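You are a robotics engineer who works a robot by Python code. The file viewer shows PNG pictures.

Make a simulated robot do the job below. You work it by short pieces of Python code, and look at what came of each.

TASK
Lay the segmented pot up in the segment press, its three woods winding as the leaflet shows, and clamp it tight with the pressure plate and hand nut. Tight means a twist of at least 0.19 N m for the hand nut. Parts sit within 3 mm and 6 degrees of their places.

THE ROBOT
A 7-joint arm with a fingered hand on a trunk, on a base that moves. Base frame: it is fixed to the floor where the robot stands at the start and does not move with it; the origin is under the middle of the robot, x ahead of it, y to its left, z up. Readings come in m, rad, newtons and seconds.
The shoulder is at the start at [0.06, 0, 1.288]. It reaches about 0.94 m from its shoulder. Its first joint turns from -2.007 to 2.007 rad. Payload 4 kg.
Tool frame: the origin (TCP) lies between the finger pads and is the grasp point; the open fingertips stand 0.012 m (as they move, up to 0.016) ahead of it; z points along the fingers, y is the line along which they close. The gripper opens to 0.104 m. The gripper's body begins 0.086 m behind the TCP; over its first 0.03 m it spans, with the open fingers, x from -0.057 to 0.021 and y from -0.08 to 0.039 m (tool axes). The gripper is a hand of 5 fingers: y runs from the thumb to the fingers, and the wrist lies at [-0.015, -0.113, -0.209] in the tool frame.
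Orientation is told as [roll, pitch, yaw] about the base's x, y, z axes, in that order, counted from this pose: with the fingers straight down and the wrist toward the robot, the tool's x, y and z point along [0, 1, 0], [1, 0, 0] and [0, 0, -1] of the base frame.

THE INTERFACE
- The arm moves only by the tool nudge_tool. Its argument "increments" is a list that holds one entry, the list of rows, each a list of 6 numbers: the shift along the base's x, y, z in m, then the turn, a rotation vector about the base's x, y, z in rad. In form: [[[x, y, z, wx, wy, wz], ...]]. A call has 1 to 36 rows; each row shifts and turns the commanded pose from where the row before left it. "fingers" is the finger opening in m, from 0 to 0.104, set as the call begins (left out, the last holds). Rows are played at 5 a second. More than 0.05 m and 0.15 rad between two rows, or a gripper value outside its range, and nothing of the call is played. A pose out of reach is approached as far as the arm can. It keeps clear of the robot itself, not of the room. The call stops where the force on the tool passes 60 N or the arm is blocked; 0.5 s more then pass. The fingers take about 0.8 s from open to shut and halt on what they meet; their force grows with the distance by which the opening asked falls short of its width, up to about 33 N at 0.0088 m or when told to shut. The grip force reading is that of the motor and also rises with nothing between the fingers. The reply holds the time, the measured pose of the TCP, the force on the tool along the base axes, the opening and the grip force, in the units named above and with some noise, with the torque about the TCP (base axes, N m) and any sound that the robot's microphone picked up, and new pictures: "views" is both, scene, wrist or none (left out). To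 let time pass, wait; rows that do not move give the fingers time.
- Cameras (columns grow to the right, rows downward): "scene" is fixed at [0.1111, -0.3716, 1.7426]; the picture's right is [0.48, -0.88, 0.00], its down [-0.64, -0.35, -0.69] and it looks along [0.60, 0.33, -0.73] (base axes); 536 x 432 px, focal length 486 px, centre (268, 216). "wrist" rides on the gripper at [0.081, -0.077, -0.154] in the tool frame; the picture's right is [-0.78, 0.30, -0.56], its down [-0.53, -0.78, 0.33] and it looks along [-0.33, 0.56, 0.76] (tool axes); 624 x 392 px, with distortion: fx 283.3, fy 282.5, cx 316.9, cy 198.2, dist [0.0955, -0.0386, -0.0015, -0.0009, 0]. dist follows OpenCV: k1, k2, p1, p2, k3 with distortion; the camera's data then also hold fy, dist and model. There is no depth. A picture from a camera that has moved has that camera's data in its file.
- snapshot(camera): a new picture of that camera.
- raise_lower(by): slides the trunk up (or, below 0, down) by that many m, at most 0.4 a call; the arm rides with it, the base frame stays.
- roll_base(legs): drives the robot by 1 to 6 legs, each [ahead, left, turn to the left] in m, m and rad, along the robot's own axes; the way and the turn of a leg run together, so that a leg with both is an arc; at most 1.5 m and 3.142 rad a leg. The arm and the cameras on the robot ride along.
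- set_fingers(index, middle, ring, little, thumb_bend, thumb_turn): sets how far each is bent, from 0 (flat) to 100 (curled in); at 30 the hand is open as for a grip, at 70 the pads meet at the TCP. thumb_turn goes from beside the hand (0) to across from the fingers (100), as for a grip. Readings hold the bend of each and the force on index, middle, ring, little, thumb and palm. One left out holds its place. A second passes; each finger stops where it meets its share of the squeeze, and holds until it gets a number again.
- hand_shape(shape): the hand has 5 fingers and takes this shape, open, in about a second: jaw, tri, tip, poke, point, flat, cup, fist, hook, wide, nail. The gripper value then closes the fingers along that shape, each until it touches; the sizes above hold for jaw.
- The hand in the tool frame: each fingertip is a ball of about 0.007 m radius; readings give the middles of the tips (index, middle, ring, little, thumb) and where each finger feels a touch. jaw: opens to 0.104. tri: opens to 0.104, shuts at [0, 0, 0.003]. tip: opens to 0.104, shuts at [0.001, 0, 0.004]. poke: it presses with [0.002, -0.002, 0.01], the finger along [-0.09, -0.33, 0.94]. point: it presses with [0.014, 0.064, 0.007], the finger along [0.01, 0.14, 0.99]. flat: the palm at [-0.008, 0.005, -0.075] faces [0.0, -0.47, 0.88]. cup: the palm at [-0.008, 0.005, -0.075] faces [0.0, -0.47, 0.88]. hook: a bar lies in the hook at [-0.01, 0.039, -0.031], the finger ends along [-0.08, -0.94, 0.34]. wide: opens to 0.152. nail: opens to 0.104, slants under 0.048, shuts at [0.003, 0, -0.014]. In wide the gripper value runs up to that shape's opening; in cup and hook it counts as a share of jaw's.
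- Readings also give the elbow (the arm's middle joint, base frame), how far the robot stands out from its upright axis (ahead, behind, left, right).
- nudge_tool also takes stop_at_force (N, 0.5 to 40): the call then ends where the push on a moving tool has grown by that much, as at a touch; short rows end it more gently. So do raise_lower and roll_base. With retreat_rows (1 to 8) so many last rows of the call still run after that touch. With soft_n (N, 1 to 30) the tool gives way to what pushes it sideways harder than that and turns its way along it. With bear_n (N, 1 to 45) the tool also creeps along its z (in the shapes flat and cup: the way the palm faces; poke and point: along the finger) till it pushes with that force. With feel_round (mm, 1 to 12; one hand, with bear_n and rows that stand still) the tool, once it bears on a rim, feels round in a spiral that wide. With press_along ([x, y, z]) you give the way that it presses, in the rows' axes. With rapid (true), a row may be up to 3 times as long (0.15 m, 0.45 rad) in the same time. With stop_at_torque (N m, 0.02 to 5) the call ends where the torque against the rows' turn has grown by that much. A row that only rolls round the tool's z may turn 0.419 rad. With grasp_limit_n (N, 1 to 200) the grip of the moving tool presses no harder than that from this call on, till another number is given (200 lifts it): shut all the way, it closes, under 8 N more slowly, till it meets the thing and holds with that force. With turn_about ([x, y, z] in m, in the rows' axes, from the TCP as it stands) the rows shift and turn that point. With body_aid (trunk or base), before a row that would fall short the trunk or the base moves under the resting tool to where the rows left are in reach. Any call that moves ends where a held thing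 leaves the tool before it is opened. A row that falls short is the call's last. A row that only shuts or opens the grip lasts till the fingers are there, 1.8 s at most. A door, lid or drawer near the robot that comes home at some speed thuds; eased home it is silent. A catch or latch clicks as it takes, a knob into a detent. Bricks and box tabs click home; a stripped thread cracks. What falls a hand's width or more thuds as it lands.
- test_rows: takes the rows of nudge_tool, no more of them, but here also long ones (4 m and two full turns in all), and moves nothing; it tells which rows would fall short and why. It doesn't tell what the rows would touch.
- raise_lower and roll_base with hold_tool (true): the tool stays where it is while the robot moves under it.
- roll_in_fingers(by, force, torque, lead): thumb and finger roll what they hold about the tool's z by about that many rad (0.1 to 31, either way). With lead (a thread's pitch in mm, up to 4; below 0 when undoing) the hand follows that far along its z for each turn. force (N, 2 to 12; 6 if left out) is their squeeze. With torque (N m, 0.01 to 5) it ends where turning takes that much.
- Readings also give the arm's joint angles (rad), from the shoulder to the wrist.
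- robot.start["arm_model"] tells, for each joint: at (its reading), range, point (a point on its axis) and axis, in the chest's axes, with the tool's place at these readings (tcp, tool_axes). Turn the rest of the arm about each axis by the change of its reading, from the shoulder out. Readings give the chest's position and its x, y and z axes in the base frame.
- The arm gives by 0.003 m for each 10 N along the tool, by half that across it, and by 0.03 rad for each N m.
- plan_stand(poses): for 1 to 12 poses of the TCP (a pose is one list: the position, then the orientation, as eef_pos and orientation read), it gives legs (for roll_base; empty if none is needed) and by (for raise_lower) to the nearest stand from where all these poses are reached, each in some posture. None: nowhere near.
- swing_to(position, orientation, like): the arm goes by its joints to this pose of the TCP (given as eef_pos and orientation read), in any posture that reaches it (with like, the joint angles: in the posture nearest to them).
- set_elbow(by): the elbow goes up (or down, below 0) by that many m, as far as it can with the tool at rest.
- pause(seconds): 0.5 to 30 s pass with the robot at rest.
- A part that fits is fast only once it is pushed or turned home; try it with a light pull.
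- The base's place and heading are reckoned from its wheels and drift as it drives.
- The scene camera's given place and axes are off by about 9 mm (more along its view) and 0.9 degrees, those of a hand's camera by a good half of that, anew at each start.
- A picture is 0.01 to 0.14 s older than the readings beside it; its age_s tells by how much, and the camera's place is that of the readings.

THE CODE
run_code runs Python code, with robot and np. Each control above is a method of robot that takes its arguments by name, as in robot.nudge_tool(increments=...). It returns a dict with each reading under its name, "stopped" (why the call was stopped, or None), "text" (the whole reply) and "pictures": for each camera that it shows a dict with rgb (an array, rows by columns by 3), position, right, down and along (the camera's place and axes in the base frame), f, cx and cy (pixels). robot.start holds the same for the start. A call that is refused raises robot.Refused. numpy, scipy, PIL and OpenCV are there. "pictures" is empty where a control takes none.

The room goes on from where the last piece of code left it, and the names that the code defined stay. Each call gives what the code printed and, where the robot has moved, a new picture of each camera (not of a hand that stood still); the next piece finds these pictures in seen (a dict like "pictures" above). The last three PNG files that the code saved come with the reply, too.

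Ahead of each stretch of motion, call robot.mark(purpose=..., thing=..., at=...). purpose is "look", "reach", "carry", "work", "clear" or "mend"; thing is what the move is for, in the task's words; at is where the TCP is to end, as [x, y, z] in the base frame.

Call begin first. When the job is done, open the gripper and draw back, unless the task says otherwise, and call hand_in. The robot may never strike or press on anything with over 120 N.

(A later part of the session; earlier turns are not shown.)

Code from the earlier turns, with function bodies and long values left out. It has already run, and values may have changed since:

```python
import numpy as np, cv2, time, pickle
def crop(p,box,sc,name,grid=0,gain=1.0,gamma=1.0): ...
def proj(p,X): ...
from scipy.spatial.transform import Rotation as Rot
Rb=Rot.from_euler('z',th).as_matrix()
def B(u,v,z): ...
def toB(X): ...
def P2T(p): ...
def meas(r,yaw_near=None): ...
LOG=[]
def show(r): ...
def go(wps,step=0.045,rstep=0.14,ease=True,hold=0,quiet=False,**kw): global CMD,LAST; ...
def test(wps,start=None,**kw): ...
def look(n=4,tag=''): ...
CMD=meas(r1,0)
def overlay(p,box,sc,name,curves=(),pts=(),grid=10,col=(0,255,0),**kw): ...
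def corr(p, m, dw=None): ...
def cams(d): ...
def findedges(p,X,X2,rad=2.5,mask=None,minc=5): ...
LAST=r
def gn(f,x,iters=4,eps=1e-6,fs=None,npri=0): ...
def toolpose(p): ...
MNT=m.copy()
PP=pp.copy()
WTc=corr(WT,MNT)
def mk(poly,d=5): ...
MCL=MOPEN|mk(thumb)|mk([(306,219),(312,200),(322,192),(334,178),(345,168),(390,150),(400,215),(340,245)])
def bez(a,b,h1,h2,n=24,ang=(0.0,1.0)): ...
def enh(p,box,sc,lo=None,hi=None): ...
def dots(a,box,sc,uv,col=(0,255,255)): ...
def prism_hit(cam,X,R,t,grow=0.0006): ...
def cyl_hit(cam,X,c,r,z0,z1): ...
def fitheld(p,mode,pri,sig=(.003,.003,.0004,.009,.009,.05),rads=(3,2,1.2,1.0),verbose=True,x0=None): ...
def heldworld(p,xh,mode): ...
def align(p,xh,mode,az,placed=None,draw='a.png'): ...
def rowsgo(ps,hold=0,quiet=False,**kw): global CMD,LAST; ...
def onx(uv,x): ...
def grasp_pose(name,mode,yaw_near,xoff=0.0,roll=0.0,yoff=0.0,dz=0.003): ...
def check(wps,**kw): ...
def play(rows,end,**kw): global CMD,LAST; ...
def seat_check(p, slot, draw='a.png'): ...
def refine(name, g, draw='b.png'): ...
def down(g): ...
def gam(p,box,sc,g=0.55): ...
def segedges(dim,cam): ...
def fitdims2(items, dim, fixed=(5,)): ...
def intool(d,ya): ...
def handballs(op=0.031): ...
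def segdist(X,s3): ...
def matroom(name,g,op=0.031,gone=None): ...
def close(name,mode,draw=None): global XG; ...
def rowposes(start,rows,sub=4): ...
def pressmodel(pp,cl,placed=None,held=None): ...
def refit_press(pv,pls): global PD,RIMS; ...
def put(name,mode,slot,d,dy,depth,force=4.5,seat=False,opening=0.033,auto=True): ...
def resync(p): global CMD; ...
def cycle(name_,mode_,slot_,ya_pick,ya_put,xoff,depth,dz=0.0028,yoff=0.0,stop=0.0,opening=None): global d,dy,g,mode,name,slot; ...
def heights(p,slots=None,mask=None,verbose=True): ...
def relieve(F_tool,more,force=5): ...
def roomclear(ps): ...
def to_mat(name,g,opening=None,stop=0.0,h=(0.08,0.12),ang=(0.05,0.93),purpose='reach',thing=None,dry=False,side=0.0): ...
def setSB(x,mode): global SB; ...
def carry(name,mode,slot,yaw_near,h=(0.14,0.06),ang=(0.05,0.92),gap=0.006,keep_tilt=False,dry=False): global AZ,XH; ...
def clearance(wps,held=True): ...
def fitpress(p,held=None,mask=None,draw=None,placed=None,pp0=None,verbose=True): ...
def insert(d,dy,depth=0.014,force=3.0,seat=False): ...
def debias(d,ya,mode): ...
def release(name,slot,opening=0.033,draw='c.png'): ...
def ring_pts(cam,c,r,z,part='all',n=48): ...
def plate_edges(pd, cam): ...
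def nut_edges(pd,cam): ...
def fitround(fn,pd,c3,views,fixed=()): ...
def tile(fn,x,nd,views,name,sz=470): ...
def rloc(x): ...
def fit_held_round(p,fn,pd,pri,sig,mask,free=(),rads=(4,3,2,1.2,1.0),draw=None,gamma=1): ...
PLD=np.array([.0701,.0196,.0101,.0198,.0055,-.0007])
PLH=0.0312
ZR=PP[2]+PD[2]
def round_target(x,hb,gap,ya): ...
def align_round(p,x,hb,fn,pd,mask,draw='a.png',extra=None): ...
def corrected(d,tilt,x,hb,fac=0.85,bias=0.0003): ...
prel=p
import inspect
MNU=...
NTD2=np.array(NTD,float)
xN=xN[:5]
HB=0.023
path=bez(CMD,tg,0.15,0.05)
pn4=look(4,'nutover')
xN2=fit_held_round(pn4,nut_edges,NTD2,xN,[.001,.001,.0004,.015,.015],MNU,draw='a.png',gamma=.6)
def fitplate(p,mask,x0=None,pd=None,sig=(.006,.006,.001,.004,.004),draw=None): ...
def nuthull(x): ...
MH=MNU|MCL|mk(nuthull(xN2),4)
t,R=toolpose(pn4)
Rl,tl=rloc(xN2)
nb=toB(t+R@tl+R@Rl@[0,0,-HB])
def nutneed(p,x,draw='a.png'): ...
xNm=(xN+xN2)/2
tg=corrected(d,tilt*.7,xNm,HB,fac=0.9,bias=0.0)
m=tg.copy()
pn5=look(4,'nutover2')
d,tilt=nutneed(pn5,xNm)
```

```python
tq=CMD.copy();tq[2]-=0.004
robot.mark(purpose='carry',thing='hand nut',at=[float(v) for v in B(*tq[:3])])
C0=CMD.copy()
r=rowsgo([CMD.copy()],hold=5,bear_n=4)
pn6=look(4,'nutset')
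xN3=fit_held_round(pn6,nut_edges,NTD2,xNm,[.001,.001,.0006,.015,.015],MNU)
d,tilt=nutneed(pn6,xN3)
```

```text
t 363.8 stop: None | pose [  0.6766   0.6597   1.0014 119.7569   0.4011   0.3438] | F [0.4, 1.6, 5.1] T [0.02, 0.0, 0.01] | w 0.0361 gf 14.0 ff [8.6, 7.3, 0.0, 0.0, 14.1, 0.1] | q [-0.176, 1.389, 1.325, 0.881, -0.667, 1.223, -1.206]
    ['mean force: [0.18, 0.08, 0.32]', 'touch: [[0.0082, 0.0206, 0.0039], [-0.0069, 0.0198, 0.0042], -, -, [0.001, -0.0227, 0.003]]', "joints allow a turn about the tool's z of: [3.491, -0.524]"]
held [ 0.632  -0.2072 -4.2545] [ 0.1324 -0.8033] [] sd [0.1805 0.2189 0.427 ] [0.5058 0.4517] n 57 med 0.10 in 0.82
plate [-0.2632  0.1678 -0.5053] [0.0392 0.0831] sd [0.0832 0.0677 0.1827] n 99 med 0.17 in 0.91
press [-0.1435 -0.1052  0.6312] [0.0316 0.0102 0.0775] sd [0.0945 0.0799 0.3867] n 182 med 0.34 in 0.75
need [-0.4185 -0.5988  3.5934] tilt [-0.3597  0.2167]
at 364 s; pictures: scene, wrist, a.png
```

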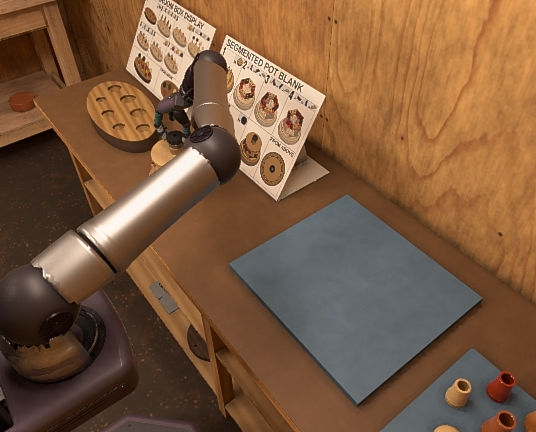

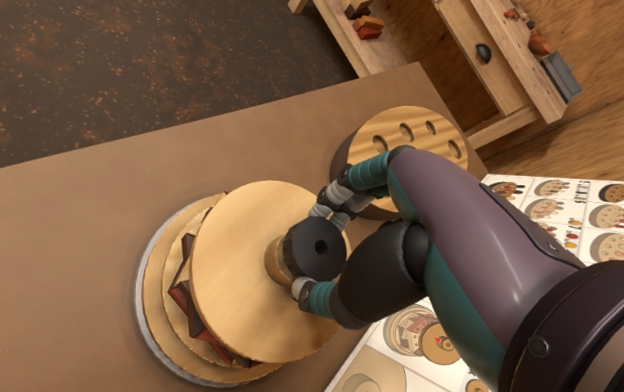

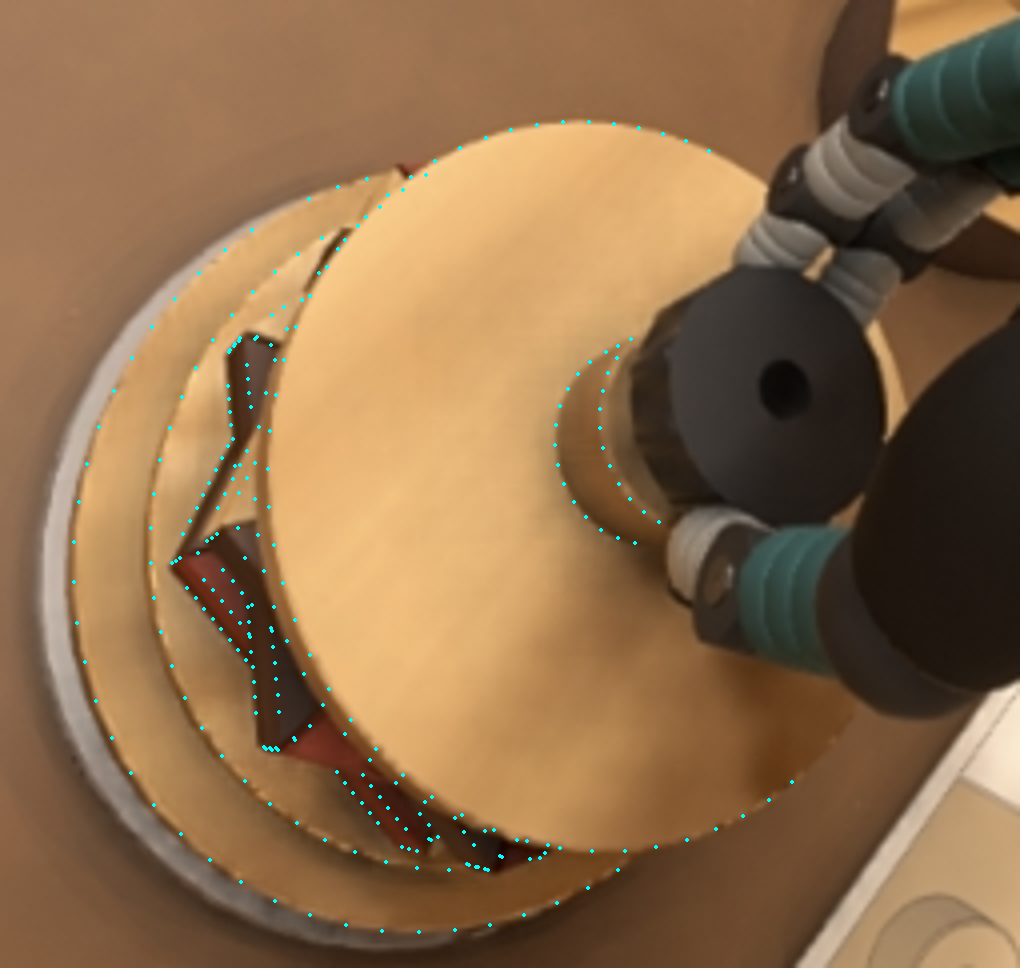

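```python
def axisvec(x):
    t,R=P2T(meas(LAST));Rl,tl=rloc(x);return [float(v) for v in R@(tl+Rl@[0,0,-0.008])]
def stroke(deg,step=0.145,ease=True,hold=0,**kw):
    global CMD,LAST
    tot=np.radians(abs(deg));n=int(np.ceil(tot/step+(0.8 if ease else 0)));w=np.ones(n)
    if ease and n>2:w[0]=.6;w[-1]=.6
    w=w/w.sum()*tot*np.sign(deg)
    rows=[[0,0,0,0,0,float(a)] for a in w]+[[0.]*6]*hold
    y0=CMD[3]
    r=robot.nudge_tool(increments=[rows],**kw)
    CMD=CMD.copy();CMD[3]=y0+deg/2;CMD=meas(r)
    LAST=r;LOG.append((CMD.copy(),{k:v for k,v in r.items() if k!='pictures'}));show(r);return r
robot.mark(purpose='work',thing='hand nut',at=[float(v) for v in LAST['eef_pos']])
av=axisvec((xN3+xNm)/2);print(av)
try:
    r=stroke(-168,bear_n=3.5,soft_n=4,stop_at_torque=0.12,turn_about=av)
    pn7=look(4,'stroke1')
    xN4=fit_held_round(pn7,nut_edges,NTD2,xNm,[.0015,.0015,.0008,.02,.02],MNU)
    d,tilt=nutneed(pn7,xN4)
except robot.Refused as e: print('refused',e)
```

```text
[-0.0007220874786797625, -0.00040300723782660215, -0.0038018552598995253]
t 368.8 stop: None | pose [  0.6754   0.656    0.9997 -48.177    0.4584   0.5157] | F [-3.5, 0.9, 1.9] T [0.02, 0.03, 0.06] | w 0.0369 gf 14.1 ff [7.2, 6.6, 0.0, 0.0, 14.6, 0.0] | q [-1.061, 1.075, -0.216, 0.89, -0.461, 1.346, 1.916]
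    ['touch: [[0.0082, 0.0189, 0.0034], [-0.0065, 0.02, 0.0039], -, -, [0.0012, -0.0236, 0.0028]]', "joints allow a turn about the tool's z of: [0.524, -3.491]"]
held [ 0.2847 -0.6692 -3.4614] [ 1.3968 -0.0337] [] sd [0.2066 0.2384 0.4615] [0.6488 0.5054] n 57 med 0.20 in 0.86
plate [ 0.7069 -1.1748  0.4887] [ 0.0512 -0.0767] sd [0.0899 0.0674 0.1698] n 96 med 0.14 in 0.82
press [ 0.8996 -1.0715  0.824 ] [-0.0123 -0.0174  0.0659] sd [0.095  0.0819 0.3954] n 179 med 0.29 in 0.72
need [0.1955 0.4581 4.9572] tilt [-0.9843 -0.2843]
at 369 s; pictures: scene, wrist, a.png
```

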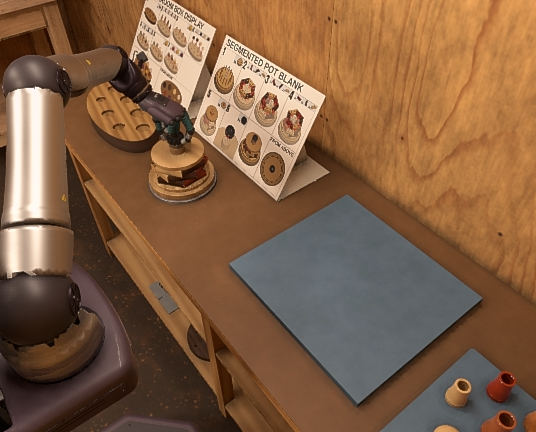

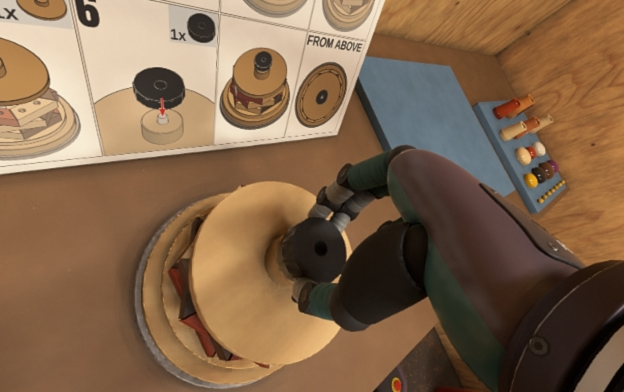

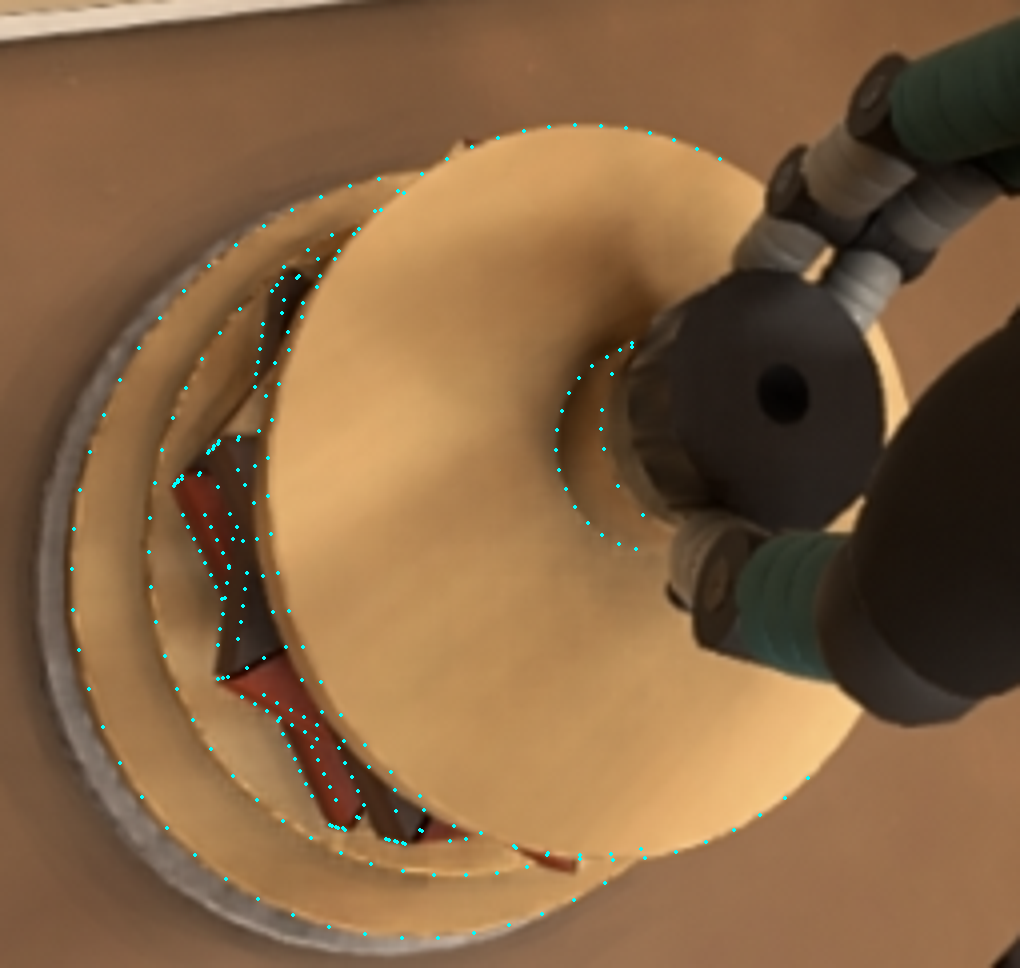

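```python
s_=robot.snapshot(camera='wrist');print(s_['text'][:500])
def rollrows(deg,step,ease=True):
    t,R=P2T(meas(LAST));z=-R[:,2]
    tot=np.radians(abs(deg));n=int(np.ceil(tot/step+(1.0 if ease else 0)));w=np.ones(n)
    if ease and n>2:w[0]=.5;w[-1]=.5
    w=w/w.sum()*tot*np.sign(deg)
    return [[0.,0.,0.,0.,0.,float(a)] for a in w]
def back(deg,shift=(0,0,0),step=0.28):
    global CMD,LAST
    rows=rollrows(deg,step);sh=Rb@np.array(shift,float)/len(rows)
    for r_ in rows:r_[:3]=[float(v) for v in sh]
    rows=[[0.]*6]+rows
    y0=CMD[3];r=robot.nudge_tool(increments=[rows],fingers=0.062)
    CMD=CMD.copy();CMD[3]=y0+deg;CMD=meas(r)
    LAST=r;LOG.append((CMD.copy(),{k:v for k,v in r.items() if k!='pictures'}));show(r);return r
robot.mark(purpose='reach',thing='hand nut',at=[float(v) for v in LAST['eef_pos']])
try:
    r=back(168,shift=(0.0,0.001,0.0))
except robot.Refused as e:
    print('refused',e)
    r=back(168,shift=(0.0,0.0,0.0))
pn8=look(4,'back1')
crop(pn8,(230,170,400,330),5,'b.png',grid=10,gamma=.7)
```

```text
taken
t 373.2 stop: None | pose [  0.6744   0.6579   0.9993 120.158    0.6875   0.2865] | F [-0.1, 0.0, 0.6] T [0.0, 0.0, 0.02] | w 0.0617 gf 0.1 ff [0.0, 0.0, 0.1, 0.1, 0.1, 0.0] | q [-0.175, 1.372, 1.281, 0.894, -0.614, 1.204, -1.232]
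    ["joints allow a turn about the tool's z of: [3.491, -0.524]"]
at 373 s; pictures: scene, wrist, b.png
```

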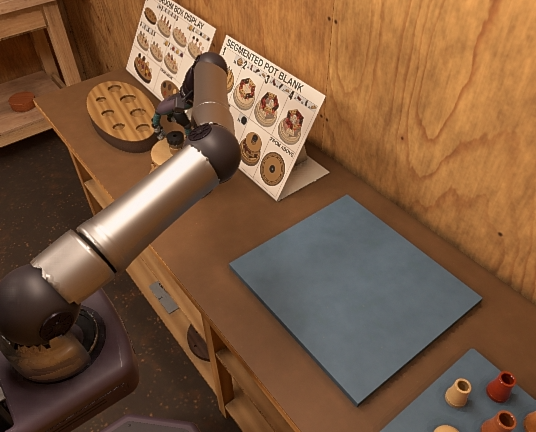

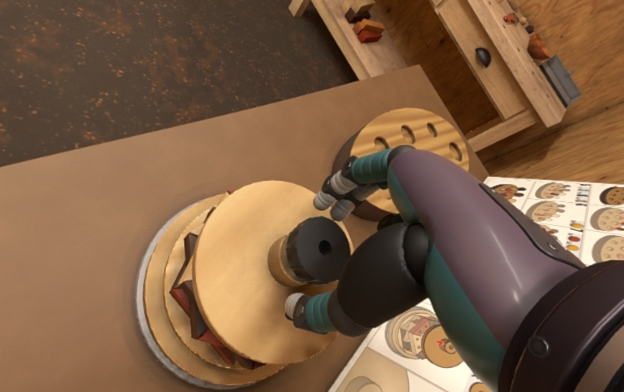

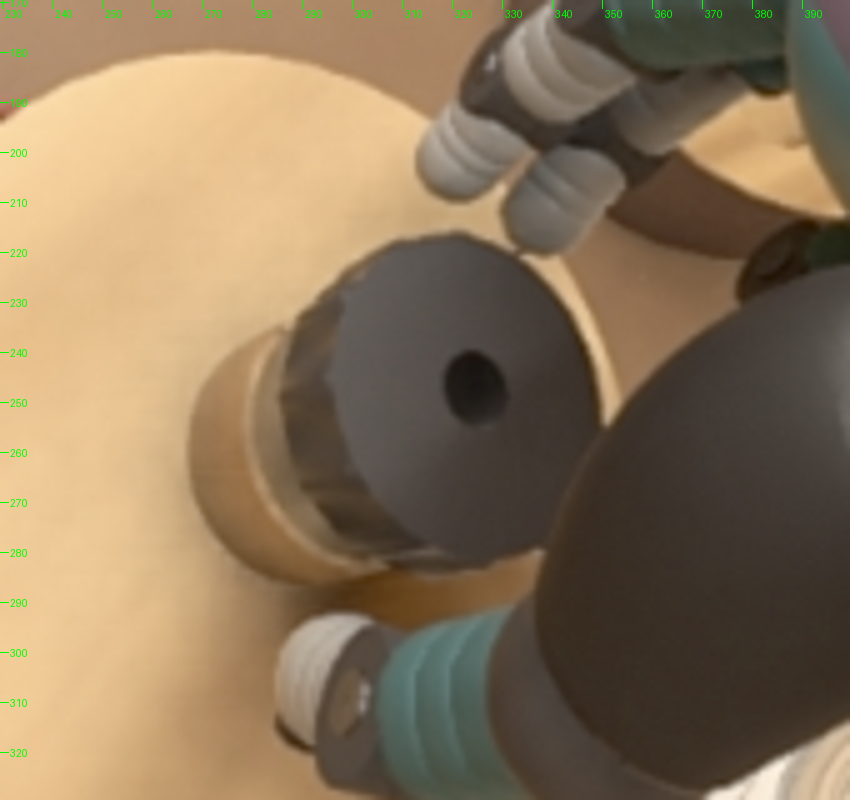

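```python
MOP=mk(np.array([[305,170],[345,165],[360,215],[338,224],[326,214],[310,211]]),2)|mk(np.array([[283,295],[300,289],[330,290],[336,270],[350,245],[380,220],[420,220],[420,340],[283,340]]),2)
def nutheight(p,mask,x0=None,draw=None):
    # nut on rod axis: fit plate first, then the nut with its centre tied to the plate's
    xh=fit_held_round(p,nut_edges,NTD2,xNm if x0 is None else x0,[.003,.003,.002,.015,.015],mask,rads=(6,4,3,2,1.2,1.0))
    MH=mask|MCL|mk(nuthull(xh),4)
    xpl=fitplate(p,MH)
    c=corr(p,MNT);cl=toB(c['position']);t,R=toolpose(p);x=toB(t+R@xh[:3])
    for rad in(2,1.2,1.0):
        P,Q,W=nut_edges(NTD2,cl-x);uv,n,w=findedges(c,(P+x)@Rb.T,(Q+x)@Rb.T,rad,mask,minc=1.5)
        f=lambda y:np.r_[((proj(c,(P+y)@Rb.T)-uv)*n).sum(1)*w/.35,(y[:2]-xpl[:2])/.0002]
        x,r_,cov=gn(f,x,2,fs=1,npri=2)
    loc=R.T@(Rb@x-t)
    print('nut top over hub top %.2f mm'%((x[2]-xpl[2])*1000),'off',(x-xpl[:3])[:2]*1000,'in tool',loc*1000)
    p['nutloc']=loc;p['nutw']=x
    if draw: overlay(p,(250,200,370,300),8,draw,pts=np.vstack([proj(c,(P+x)@Rb.T)[w>0],p['plpts']]),grid=0,gamma=.7)
    return x[2]-xpl[2],loc
for p_,m_ in((pn6,MNU),(pn7,MNU),(pn8,MOP)):
    print(p_['tag']);h,loc=nutheight(p_,m_,draw='a.png')
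```

```text
nutset
held [ 0.6197 -0.1905 -4.219 ] [ 0.1359 -0.7543] [] sd [0.2537 0.3096 0.617 ] [0.5175 0.4515] n 58 med 0.10 in 0.81
plate [-0.2632  0.1678 -0.5053] [0.0392 0.0831] sd [0.0832 0.0677 0.1827] n 99 med 0.17 in 0.91
nut top over hub top 30.56 mm off [0.3056 0.015 ] in tool [ 0.86   -0.425  -4.6854]
stroke1
held [ 0.0425 -0.4315 -2.9232] [ 1.0043 -0.0078] [] sd [0.2415 0.2821 0.5498] [0.5861 0.4618] n 57 med 0.18 in 0.86
plate [ 0.7152 -1.1731  0.4939] [ 0.0491 -0.0667] sd [0.0905 0.0674 0.17  ] n 95 med 0.14 in 0.84
nut top over hub top 29.37 mm off [ 0.003  -0.1575] in tool [ 0.7225 -1.1433 -4.4771]
back1
held [-1.4985  0.4546 -5.4029] [ 0.9091 -0.253 ] [] sd [0.1924 0.1871 0.4001] [0.4218 0.4574] n 76 med 0.19 in 0.82
plate [ 0.3553 -0.6581 -0.6806] [ 0.0771 -0.0783] sd [0.0803 0.069  0.1869] n 98 med 0.17 in 0.93
nut top over hub top 29.42 mm off [0.1898 0.2027] in tool [-0.7888 -0.1707 -6.8492]
at 373 s; pictures: a.png
```

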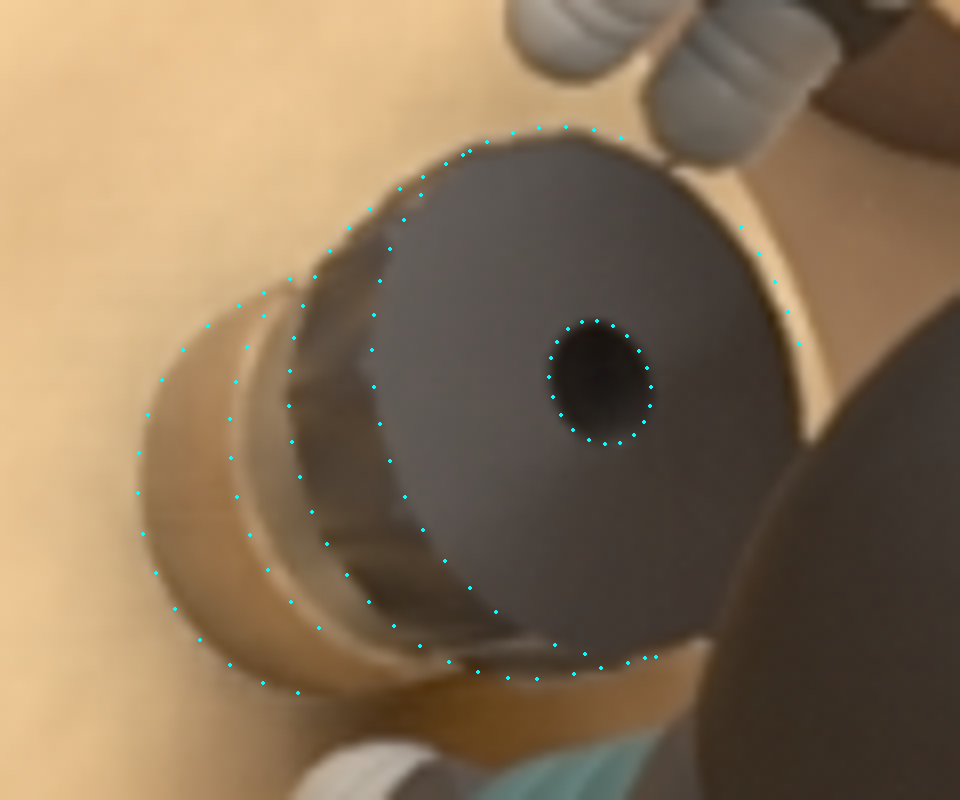

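```python
def regrip(loc,lim=10,want=(0.001,-0.0005,-0.0045),fac=0.9):
    global CMD,LAST
    t,R=P2T(meas(LAST));sh=R@(np.array(loc)-np.array(want))*fac
    r=robot.nudge_tool(increments=[[[float(v) for v in sh]+[0.,0.,0.]]],fingers=0.0,grasp_limit_n=lim)
    CMD=meas(r);LAST=r;LOG.append((CMD.copy(),{k:v for k,v in r.items() if k!='pictures'}));show(r);return r
tg=CMD.copy();tg[3]=30;tg2=CMD.copy();tg2[3]=-68
print(test([tg,tg2],rstep=.2,ease=False)[:200],roomclear([tg,tg2]))
robot.mark(purpose='work',thing='hand nut',at=[float(v) for v in LAST['eef_pos']])
r=regrip(loc)
pg=look(3,'regrip1');h,loc=nutheight(pg,MNU)
av=axisvec(np.r_[loc,0,0])
r=stroke(-186,step=0.2,bear_n=2.5,soft_n=4,stop_at_torque=0.12,turn_about=av)
ps_=look(4,'stroke2');h,loc=nutheight(ps_,MNU,draw='a.png')
```

```text
every row is in reach
fingertips at the last pose, as now bent (base frame): [[0.889, 0.297, 0.994], [0.872, 0.297, 0.994], [0.856, 0.344, 1.054], [0.845, 0.344, 1.059], [0.882, 0.374, 0.995]] [0.1693 0.3207]
t 373.9 stop: None | pose [  0.6759   0.6587   0.9999 120.158    0.2865   0.2292] | F [-1.0, 0.4, -0.7] T [0.0, 0.01, 0.0] | w 0.0457 gf 0.1 ff [0.0, 0.1, 0.1, 0.0, 0.1, 0.1] | q [-0.183, 1.368, 1.276, 0.881, -0.616, 1.213, -1.23]
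    ["joints allow a turn about the tool's z of: [3.491, -0.524]"]
held [ 0.6712 -0.359  -4.3298] [-0.0588 -0.4293] [] sd [0.2671 0.3056 0.6266] [0.5553 0.5032] n 58 med 0.14 in 0.74
plate [ 0.4693 -1.0491 -0.5163] [ 0.0459 -0.0312] sd [0.0849 0.0708 0.1989] n 101 med 0.17 in 0.85
nut top over hub top 29.82 mm off [0.1421 0.021 ] in tool [ 1.0792 -0.7324 -5.1613]
t 378.3 stop: None | pose [  0.6749   0.6566   0.9982 -65.8241   0.4584   0.6303] | F [-2.6, 0.3, 3.8] T [0.06, 0.03, 0.03] | w 0.0375 gf 10.3 ff [5.4, 5.2, 0.0, 0.0, 9.0, 0.0] | q [-1.061, 1.222, -0.349, 0.623, -0.255, 1.614, 2.058]
    ['touch: [[0.0071, 0.0211, 0.0041], [-0.0054, 0.0213, 0.0037], -, -, [-0.0012, -0.023, 0.0025]]', "joints allow a turn about the tool's z of: [0.175, -3.84]"]
held [ 0.0171 -0.3175 -4.2174] [0.6775 0.1284] [] sd [0.2739 0.3025 0.5928] [0.6077 0.4894] n 57 med 0.22 in 0.91
plate [-1.5768 -0.1958  0.9639] [ 0.0354 -0.0988] sd [0.0928 0.0668 0.1775] n 93 med 0.17 in 0.91
nut top over hub top 28.80 mm off [ 0.1737 -0.1005] in tool [ 0.474  -0.7589 -5.2037]
at 378 s; pictures: scene, wrist, a.png
```

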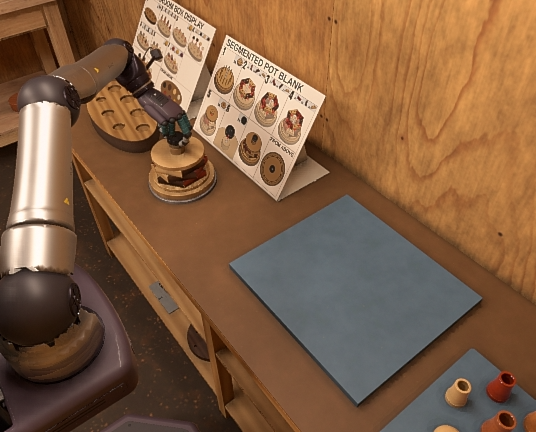

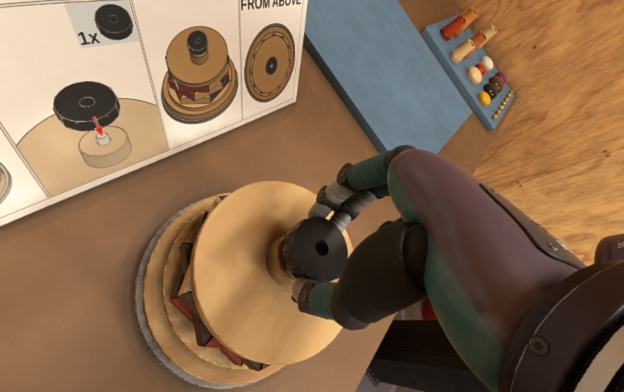

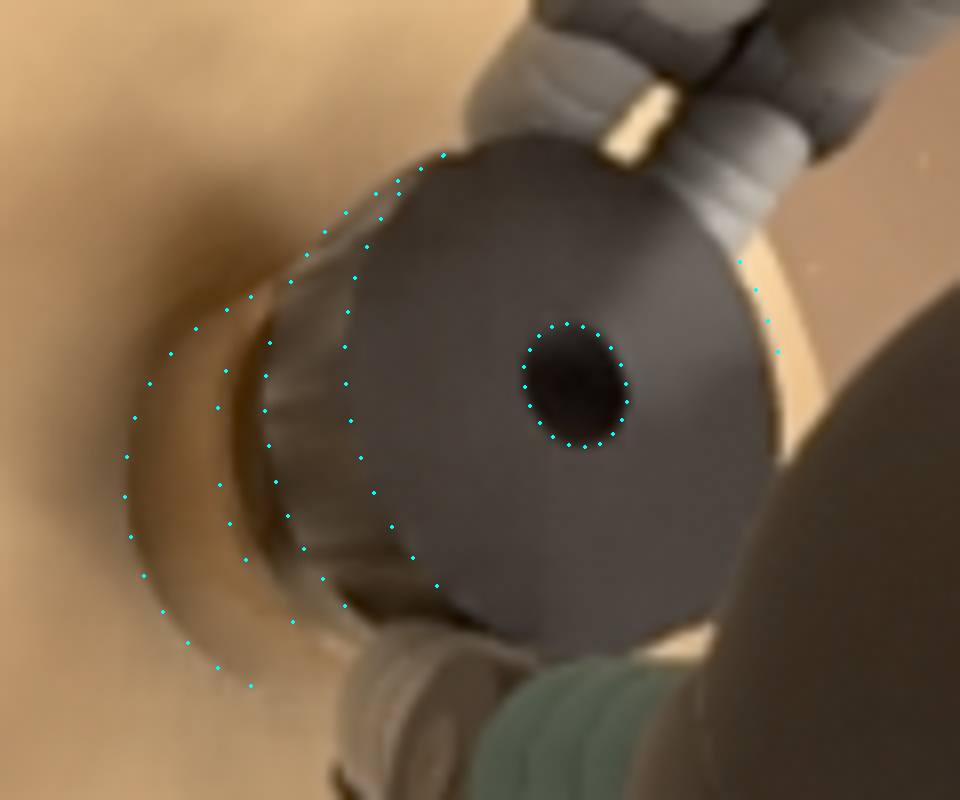

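```python
sh={}
for cm,r_ in LOG:
    if 'shape' in r_: sh.setdefault(r_['shape'],r_)
for k,v in sh.items(): print(k,v['bend'],v['fingertips'],v['gripper_width'])
print(robot.start['text'][:1500])
crop(ps_,(30,0,320,200),4,'b.png',gamma=.8)
```

```text
tri [57.0, 57.0, 95.0, 96.0, 57.0, 100.0] [[0.0089, 0.0241, 0.0045], [-0.0085, 0.0237, 0.0032], [-0.0247, -0.0069, -0.0548], [-0.0352, -0.0072, -0.0619], [0.0004, -0.0247, 0.0027]] 0.0342
t: 0.0
eef_pos: [0.3087, -0.3327, 1.1891]
orientation: [0.0, 0.001, 0.0]
contact_force: [0.8, 0.1, 0.2]
torque: [0.04, 0.01, 0.02]
gripper_width: 0.1037
gripper_force: 0.0
shape: jaw
bend: [30.0, 30.0, 30.0, 30.0, 30.0, 97.0]
finger forces: [0.0, 0.0, 0.0, 0.1, 0.0, 0.1]
fingertips: [[0.0063, 0.058, 0.0031], [-0.0108, 0.0585, 0.0036], [-0.0281, 0.0589, 0.0001], [-0.043, 0.0564, -0.0189], [0.0004, -0.0586, 0.0018]]
joint angles: [1.553, 0.319, 0.408, 1.962, 0.717, 0.752, -1.682]
elbow: [0.06, -0.1131, 1.621]
trunk travel left (down, up): [-0.868, 0.122]
robot x, y, heading: [0.0012, -0.0003, 0.001]
stands out: [0.385, 0.276, 0.276, 0.398]
chest position: [0.0013, -0.0016, 1.2872]
chest axes: [[1.0, 0.0, -0.0004], [0.0, 1.0, 0.0004], [0.0004, -0.0004, 1.0]]
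at 378 s; pictures: b.png
```

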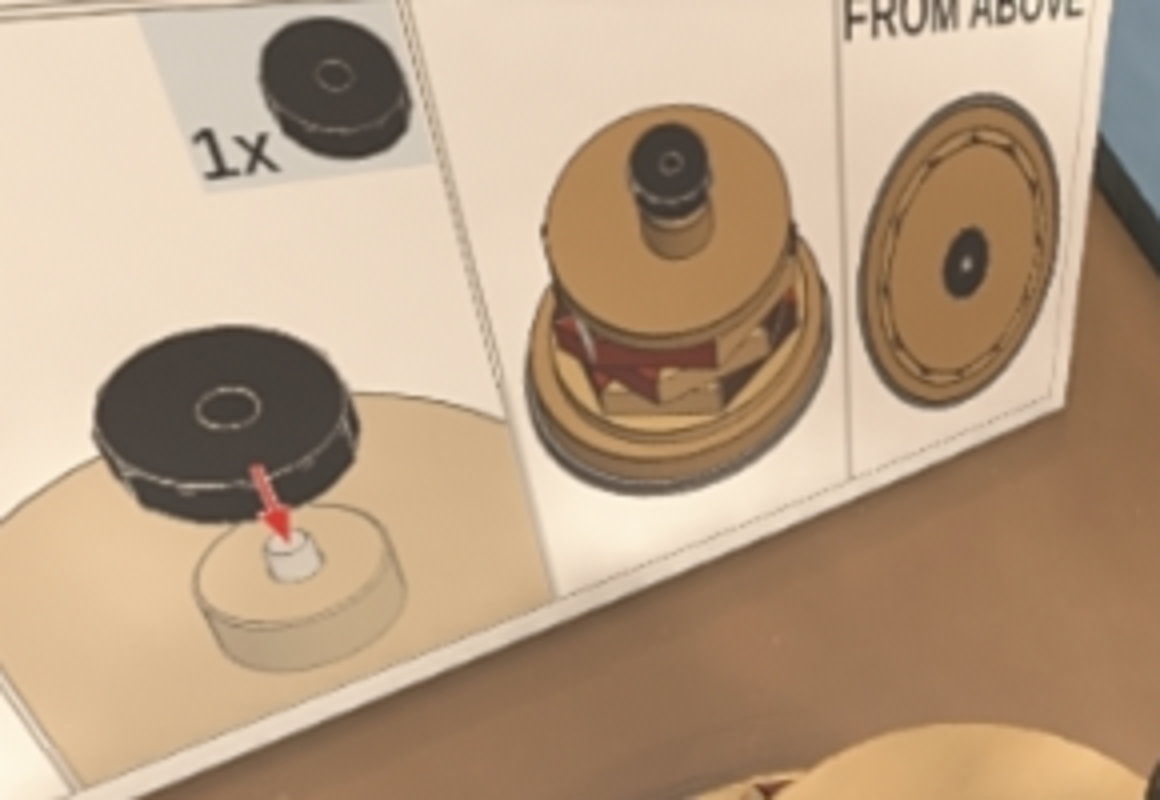

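```python
robot.mark(purpose='reach',thing='hand nut',at=[float(v) for v in LAST['eef_pos']])
try:
    r=back(106,shift=(0.0005,0.001,0.026),step=0.25)
except robot.Refused as e:
    print('refused',e); r=back(106,shift=(0.0005,0.001,0.026),step=0.14)
r=robot.hand_shape(shape='tip');LAST=r;show(r);print(r['bend'],r['fingertips'])
pt=look(4,'tipover')
crop(pt,(180,130,440,380),4,'b.png',grid=20,gamma=.8)
```

```text
refused row 3 steps farther than a row can; nothing moved
t 382.9 stop: None | pose [ 0.6756  0.6572  1.0215 39.9439  0.2865  0.3438] | F [-0.3, -0.2, -0.2] T [0.01, 0.0, 0.0] | w 0.062 gf 0.0 ff [0.1, 0.1, 0.0, 0.1, 0.0, 0.0] | q [-0.602, 0.74, 0.251, 1.463, -0.559, 0.34, 0.499]
    ["joints allow a turn about the tool's z of: [2.094, -1.92]"]
t 383.8 stop: None | pose [ 0.6762  0.6587  1.0212 39.9439  0.2865  0.3438] | F [0.2, 0.3, 1.1] T [-0.03, -0.03, -0.03] | w 0.1003 gf 0.0 ff [0.0, 0.1, 0.0, 0.1, 0.1, 0.0] | q [-0.602, 0.742, 0.253, 1.459, -0.559, 0.344, 0.497]
[32.0, 90.0, 95.0, 96.0, 30.0, 97.0] [[-0.0001, 0.0554, 0.003], [-0.0092, -0.0036, -0.0438], [-0.025, -0.0072, -0.0546], [-0.0367, -0.0082, -0.0626], [0.0001, -0.0584, 0.0025]]
at 384 s; pictures: scene, wrist, b.png
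```

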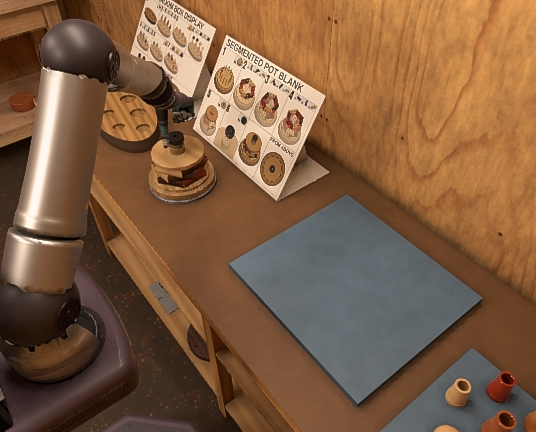

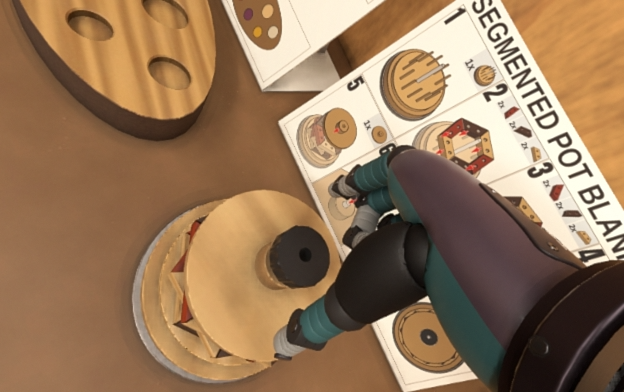

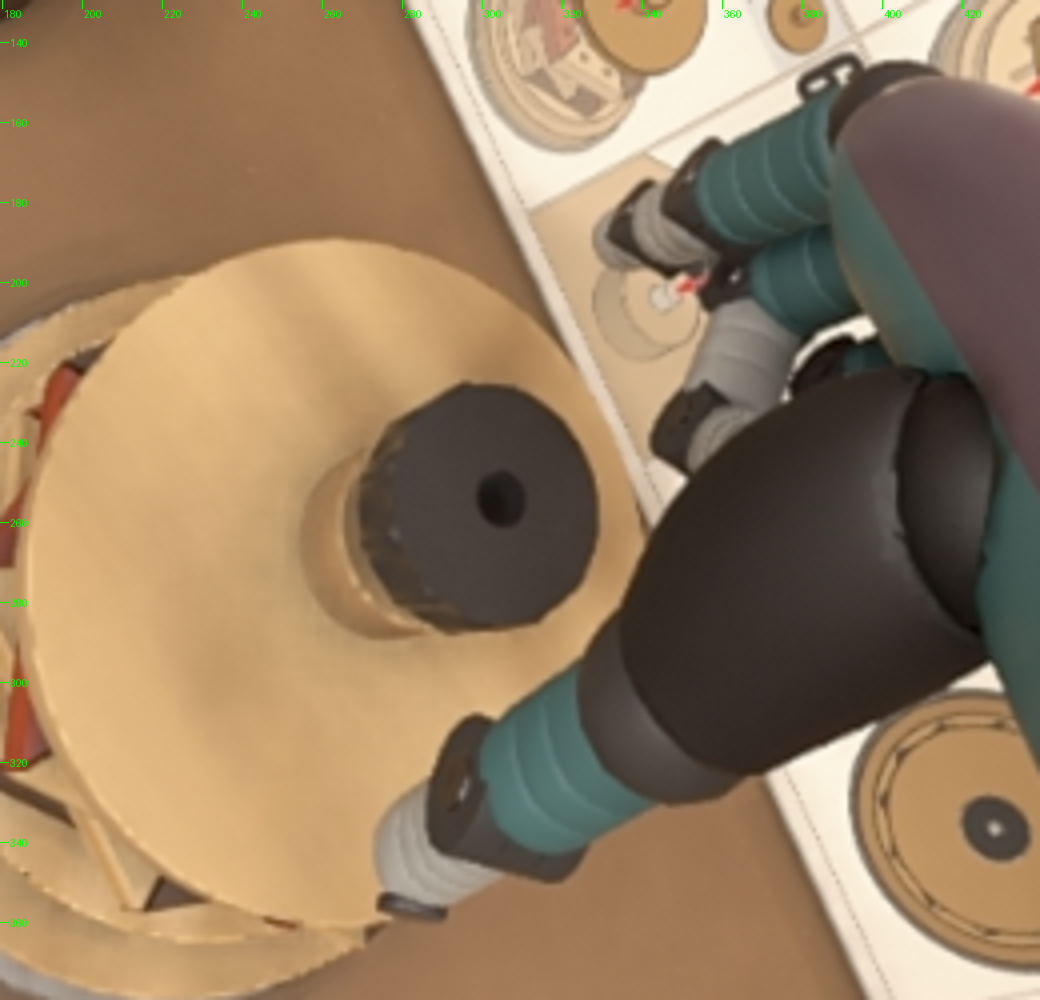

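```python
MTP=mk(np.array([[325,165],[360,150],[420,150],[420,340],[270,365],[272,325],[290,305],[322,290],[335,270],[342,230]]),2)
h,loc=nutheight(pt,MTP,x0=np.r_[0,0,0.018,0,0])
t,R=P2T(meas(LAST));want=np.array([0.0003,0,-0.0035]);sh=R@(loc-want)
print(sh*1000)
robot.mark(purpose='reach',thing='hand nut',at=[float(v) for v in t+sh])
rows=[[float(v) for v in sh*k]+[0.,0.,0.] for k in(.35,.45,.2)]+[[0.]*6]
r=robot.nudge_tool(increments=[rows],fingers=0.054);LAST=r;CMD=meas(r);show(r);print(r['fingertips'])
pt2=look(4,'tipat')
h,loc=nutheight(pt2,MOP|MNU,draw='a.png')
crop(pt2,(230,170,400,330),5,'b.png',grid=10,gamma=.7)
```

```text
held [-1.0013 -0.0096 19.3191] [0.7786 0.4454] [] sd [0.1709 0.1678 0.3867] [0.4594 0.4377] n 94 med 0.18 in 0.81
plate [ 0.1391 -2.1697 -0.0178] [ 0.0265 -0.119 ] sd [0.0771 0.0859 0.2416] n 96 med 0.20 in 0.89
nut top over hub top 28.59 mm off [ 0.3153 -0.1417] in tool [-0.2895 -0.7674 17.9483]
[ -0.5027  -0.6288 -21.4551]
t 385.1 stop: None | pose [ 0.6757  0.6583  1.0005 40.0585  0.2292  0.4011] | F [0.8, -0.2, 0.7] T [0.0, -0.02, -0.05] | w 0.0509 gf 0.2 ff [0.1, 0.1, 0.1, 0.0, 0.0, 0.0] | q [-0.627, 0.773, 0.216, 1.468, -0.571, 0.297, 0.524]
    ["joints allow a turn about the tool's z of: [2.094, -1.92]"]
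[[0.0003, 0.0321, 0.0044], [-0.0087, -0.0036, -0.048], [-0.025, -0.0072, -0.0546], [-0.0367, -0.0082, -0.0626], [-0.0004, -0.0337, 0.0033]]
held [-0.904  -0.1016 -2.4485] [0.9107 0.1233] [] sd [0.2581 0.3138 0.6207] [0.6013 0.5091] n 58 med 0.24 in 0.83
plate [-0.4819 -1.6697 -0.6464] [0.0249 0.0357] sd [0.0665 0.0837 0.1794] n 97 med 0.16 in 0.87
nut top over hub top 29.45 mm off [ 0.087  -0.1743] in tool [-0.2904 -0.7563 -3.8896]
at 385 s; pictures: scene, wrist, a.png, b.png
```

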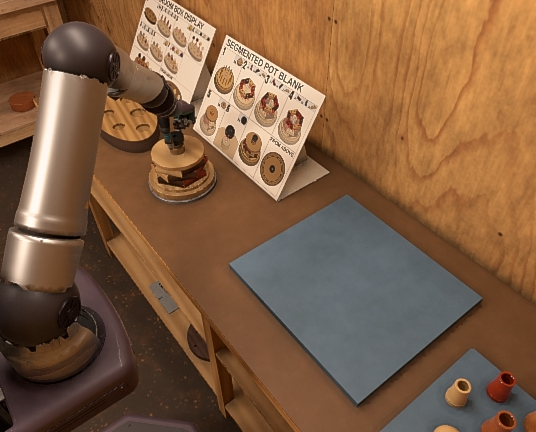

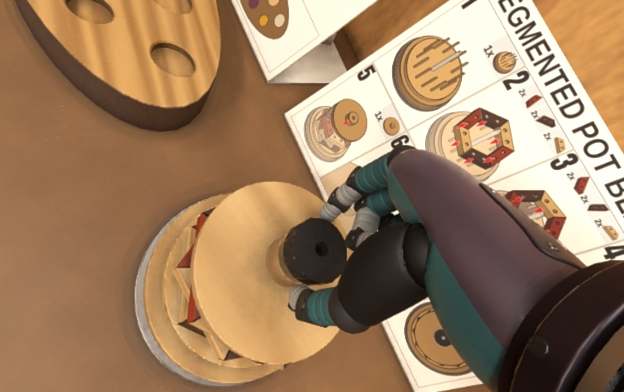

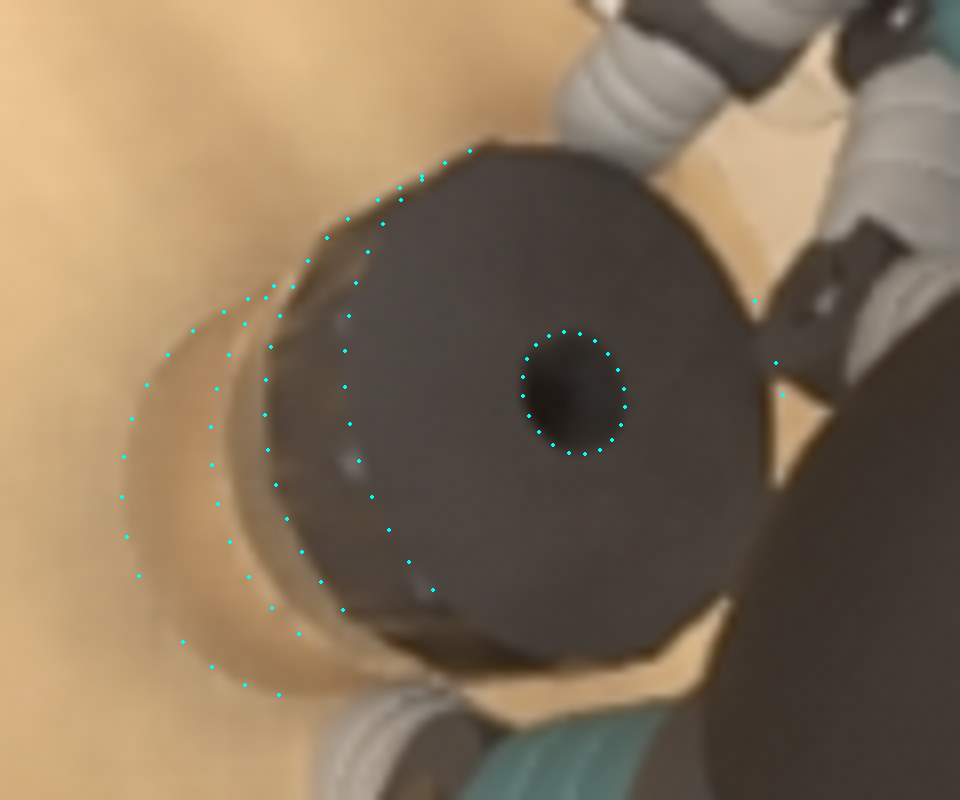

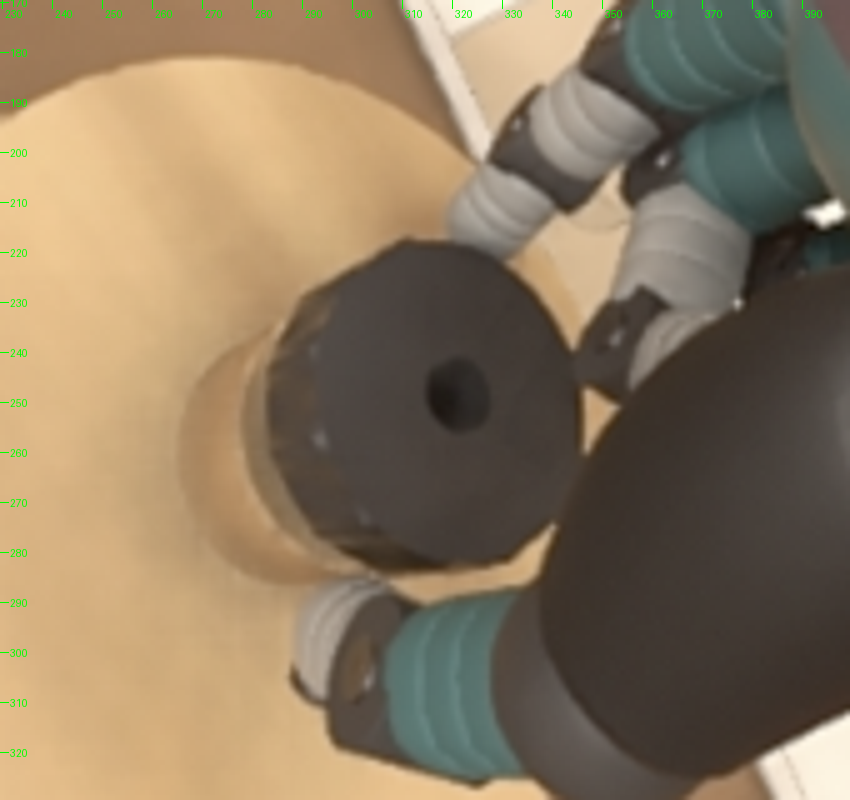

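```python
robot.mark(purpose='work',thing='hand nut',at=[float(v) for v in np.array(LAST['eef_pos'])-[0,0,0.005]])
r=robot.roll_in_fingers(by=12.5,force=7,torque=0.12,lead=1.5);LAST=r;CMD=meas(r);show(r);print(r['fingertips'])
pt3=look(4,'roll1')
h,loc=nutheight(pt3,MOP|MNU,draw='a.png')
crop(pt3,(230,170,400,330),5,'b.png',grid=10,gamma=.7)
```

```text
t 425.5 stop: None | pose [ 0.6757  0.6578  0.9977 39.8866  0.2292  0.3438] | F [-0.6, -0.6, 0.0] T [0.01, -0.01, -0.01] | w 0.0481 gf 0.0 ff [0.0, 0.0, 0.1, 0.0, 0.0, 0.0] | q [-0.63, 0.778, 0.211, 1.468, -0.572, 0.29, 0.525]
    ['mean force: [0.25, 0.21, -0.12]', 'fingers rolled: 12.479', 'strokes: 19']
[[0.0059, 0.0309, 0.0052], [-0.0095, -0.0028, -0.0516], [-0.0247, -0.0069, -0.0591], [-0.0363, -0.0071, -0.0648], [-0.0059, -0.0323, 0.0032]]
held [-0.4248 -0.5629 -1.8023] [0.7508 0.221 ] [] sd [0.2573 0.3071 0.6145] [0.5874 0.4753] n 56 med 0.22 in 0.91
plate [ 0.2533 -0.7261 -0.3152] [-0.0323  0.0037] sd [0.0669 0.0925 0.1778] n 94 med 0.19 in 0.86
nut top over hub top 25.36 mm off [ 0.0893 -0.1345] in tool [ 0.1945 -0.9875 -3.0711]
at 425 s; pictures: scene, wrist, a.png, b.png
```

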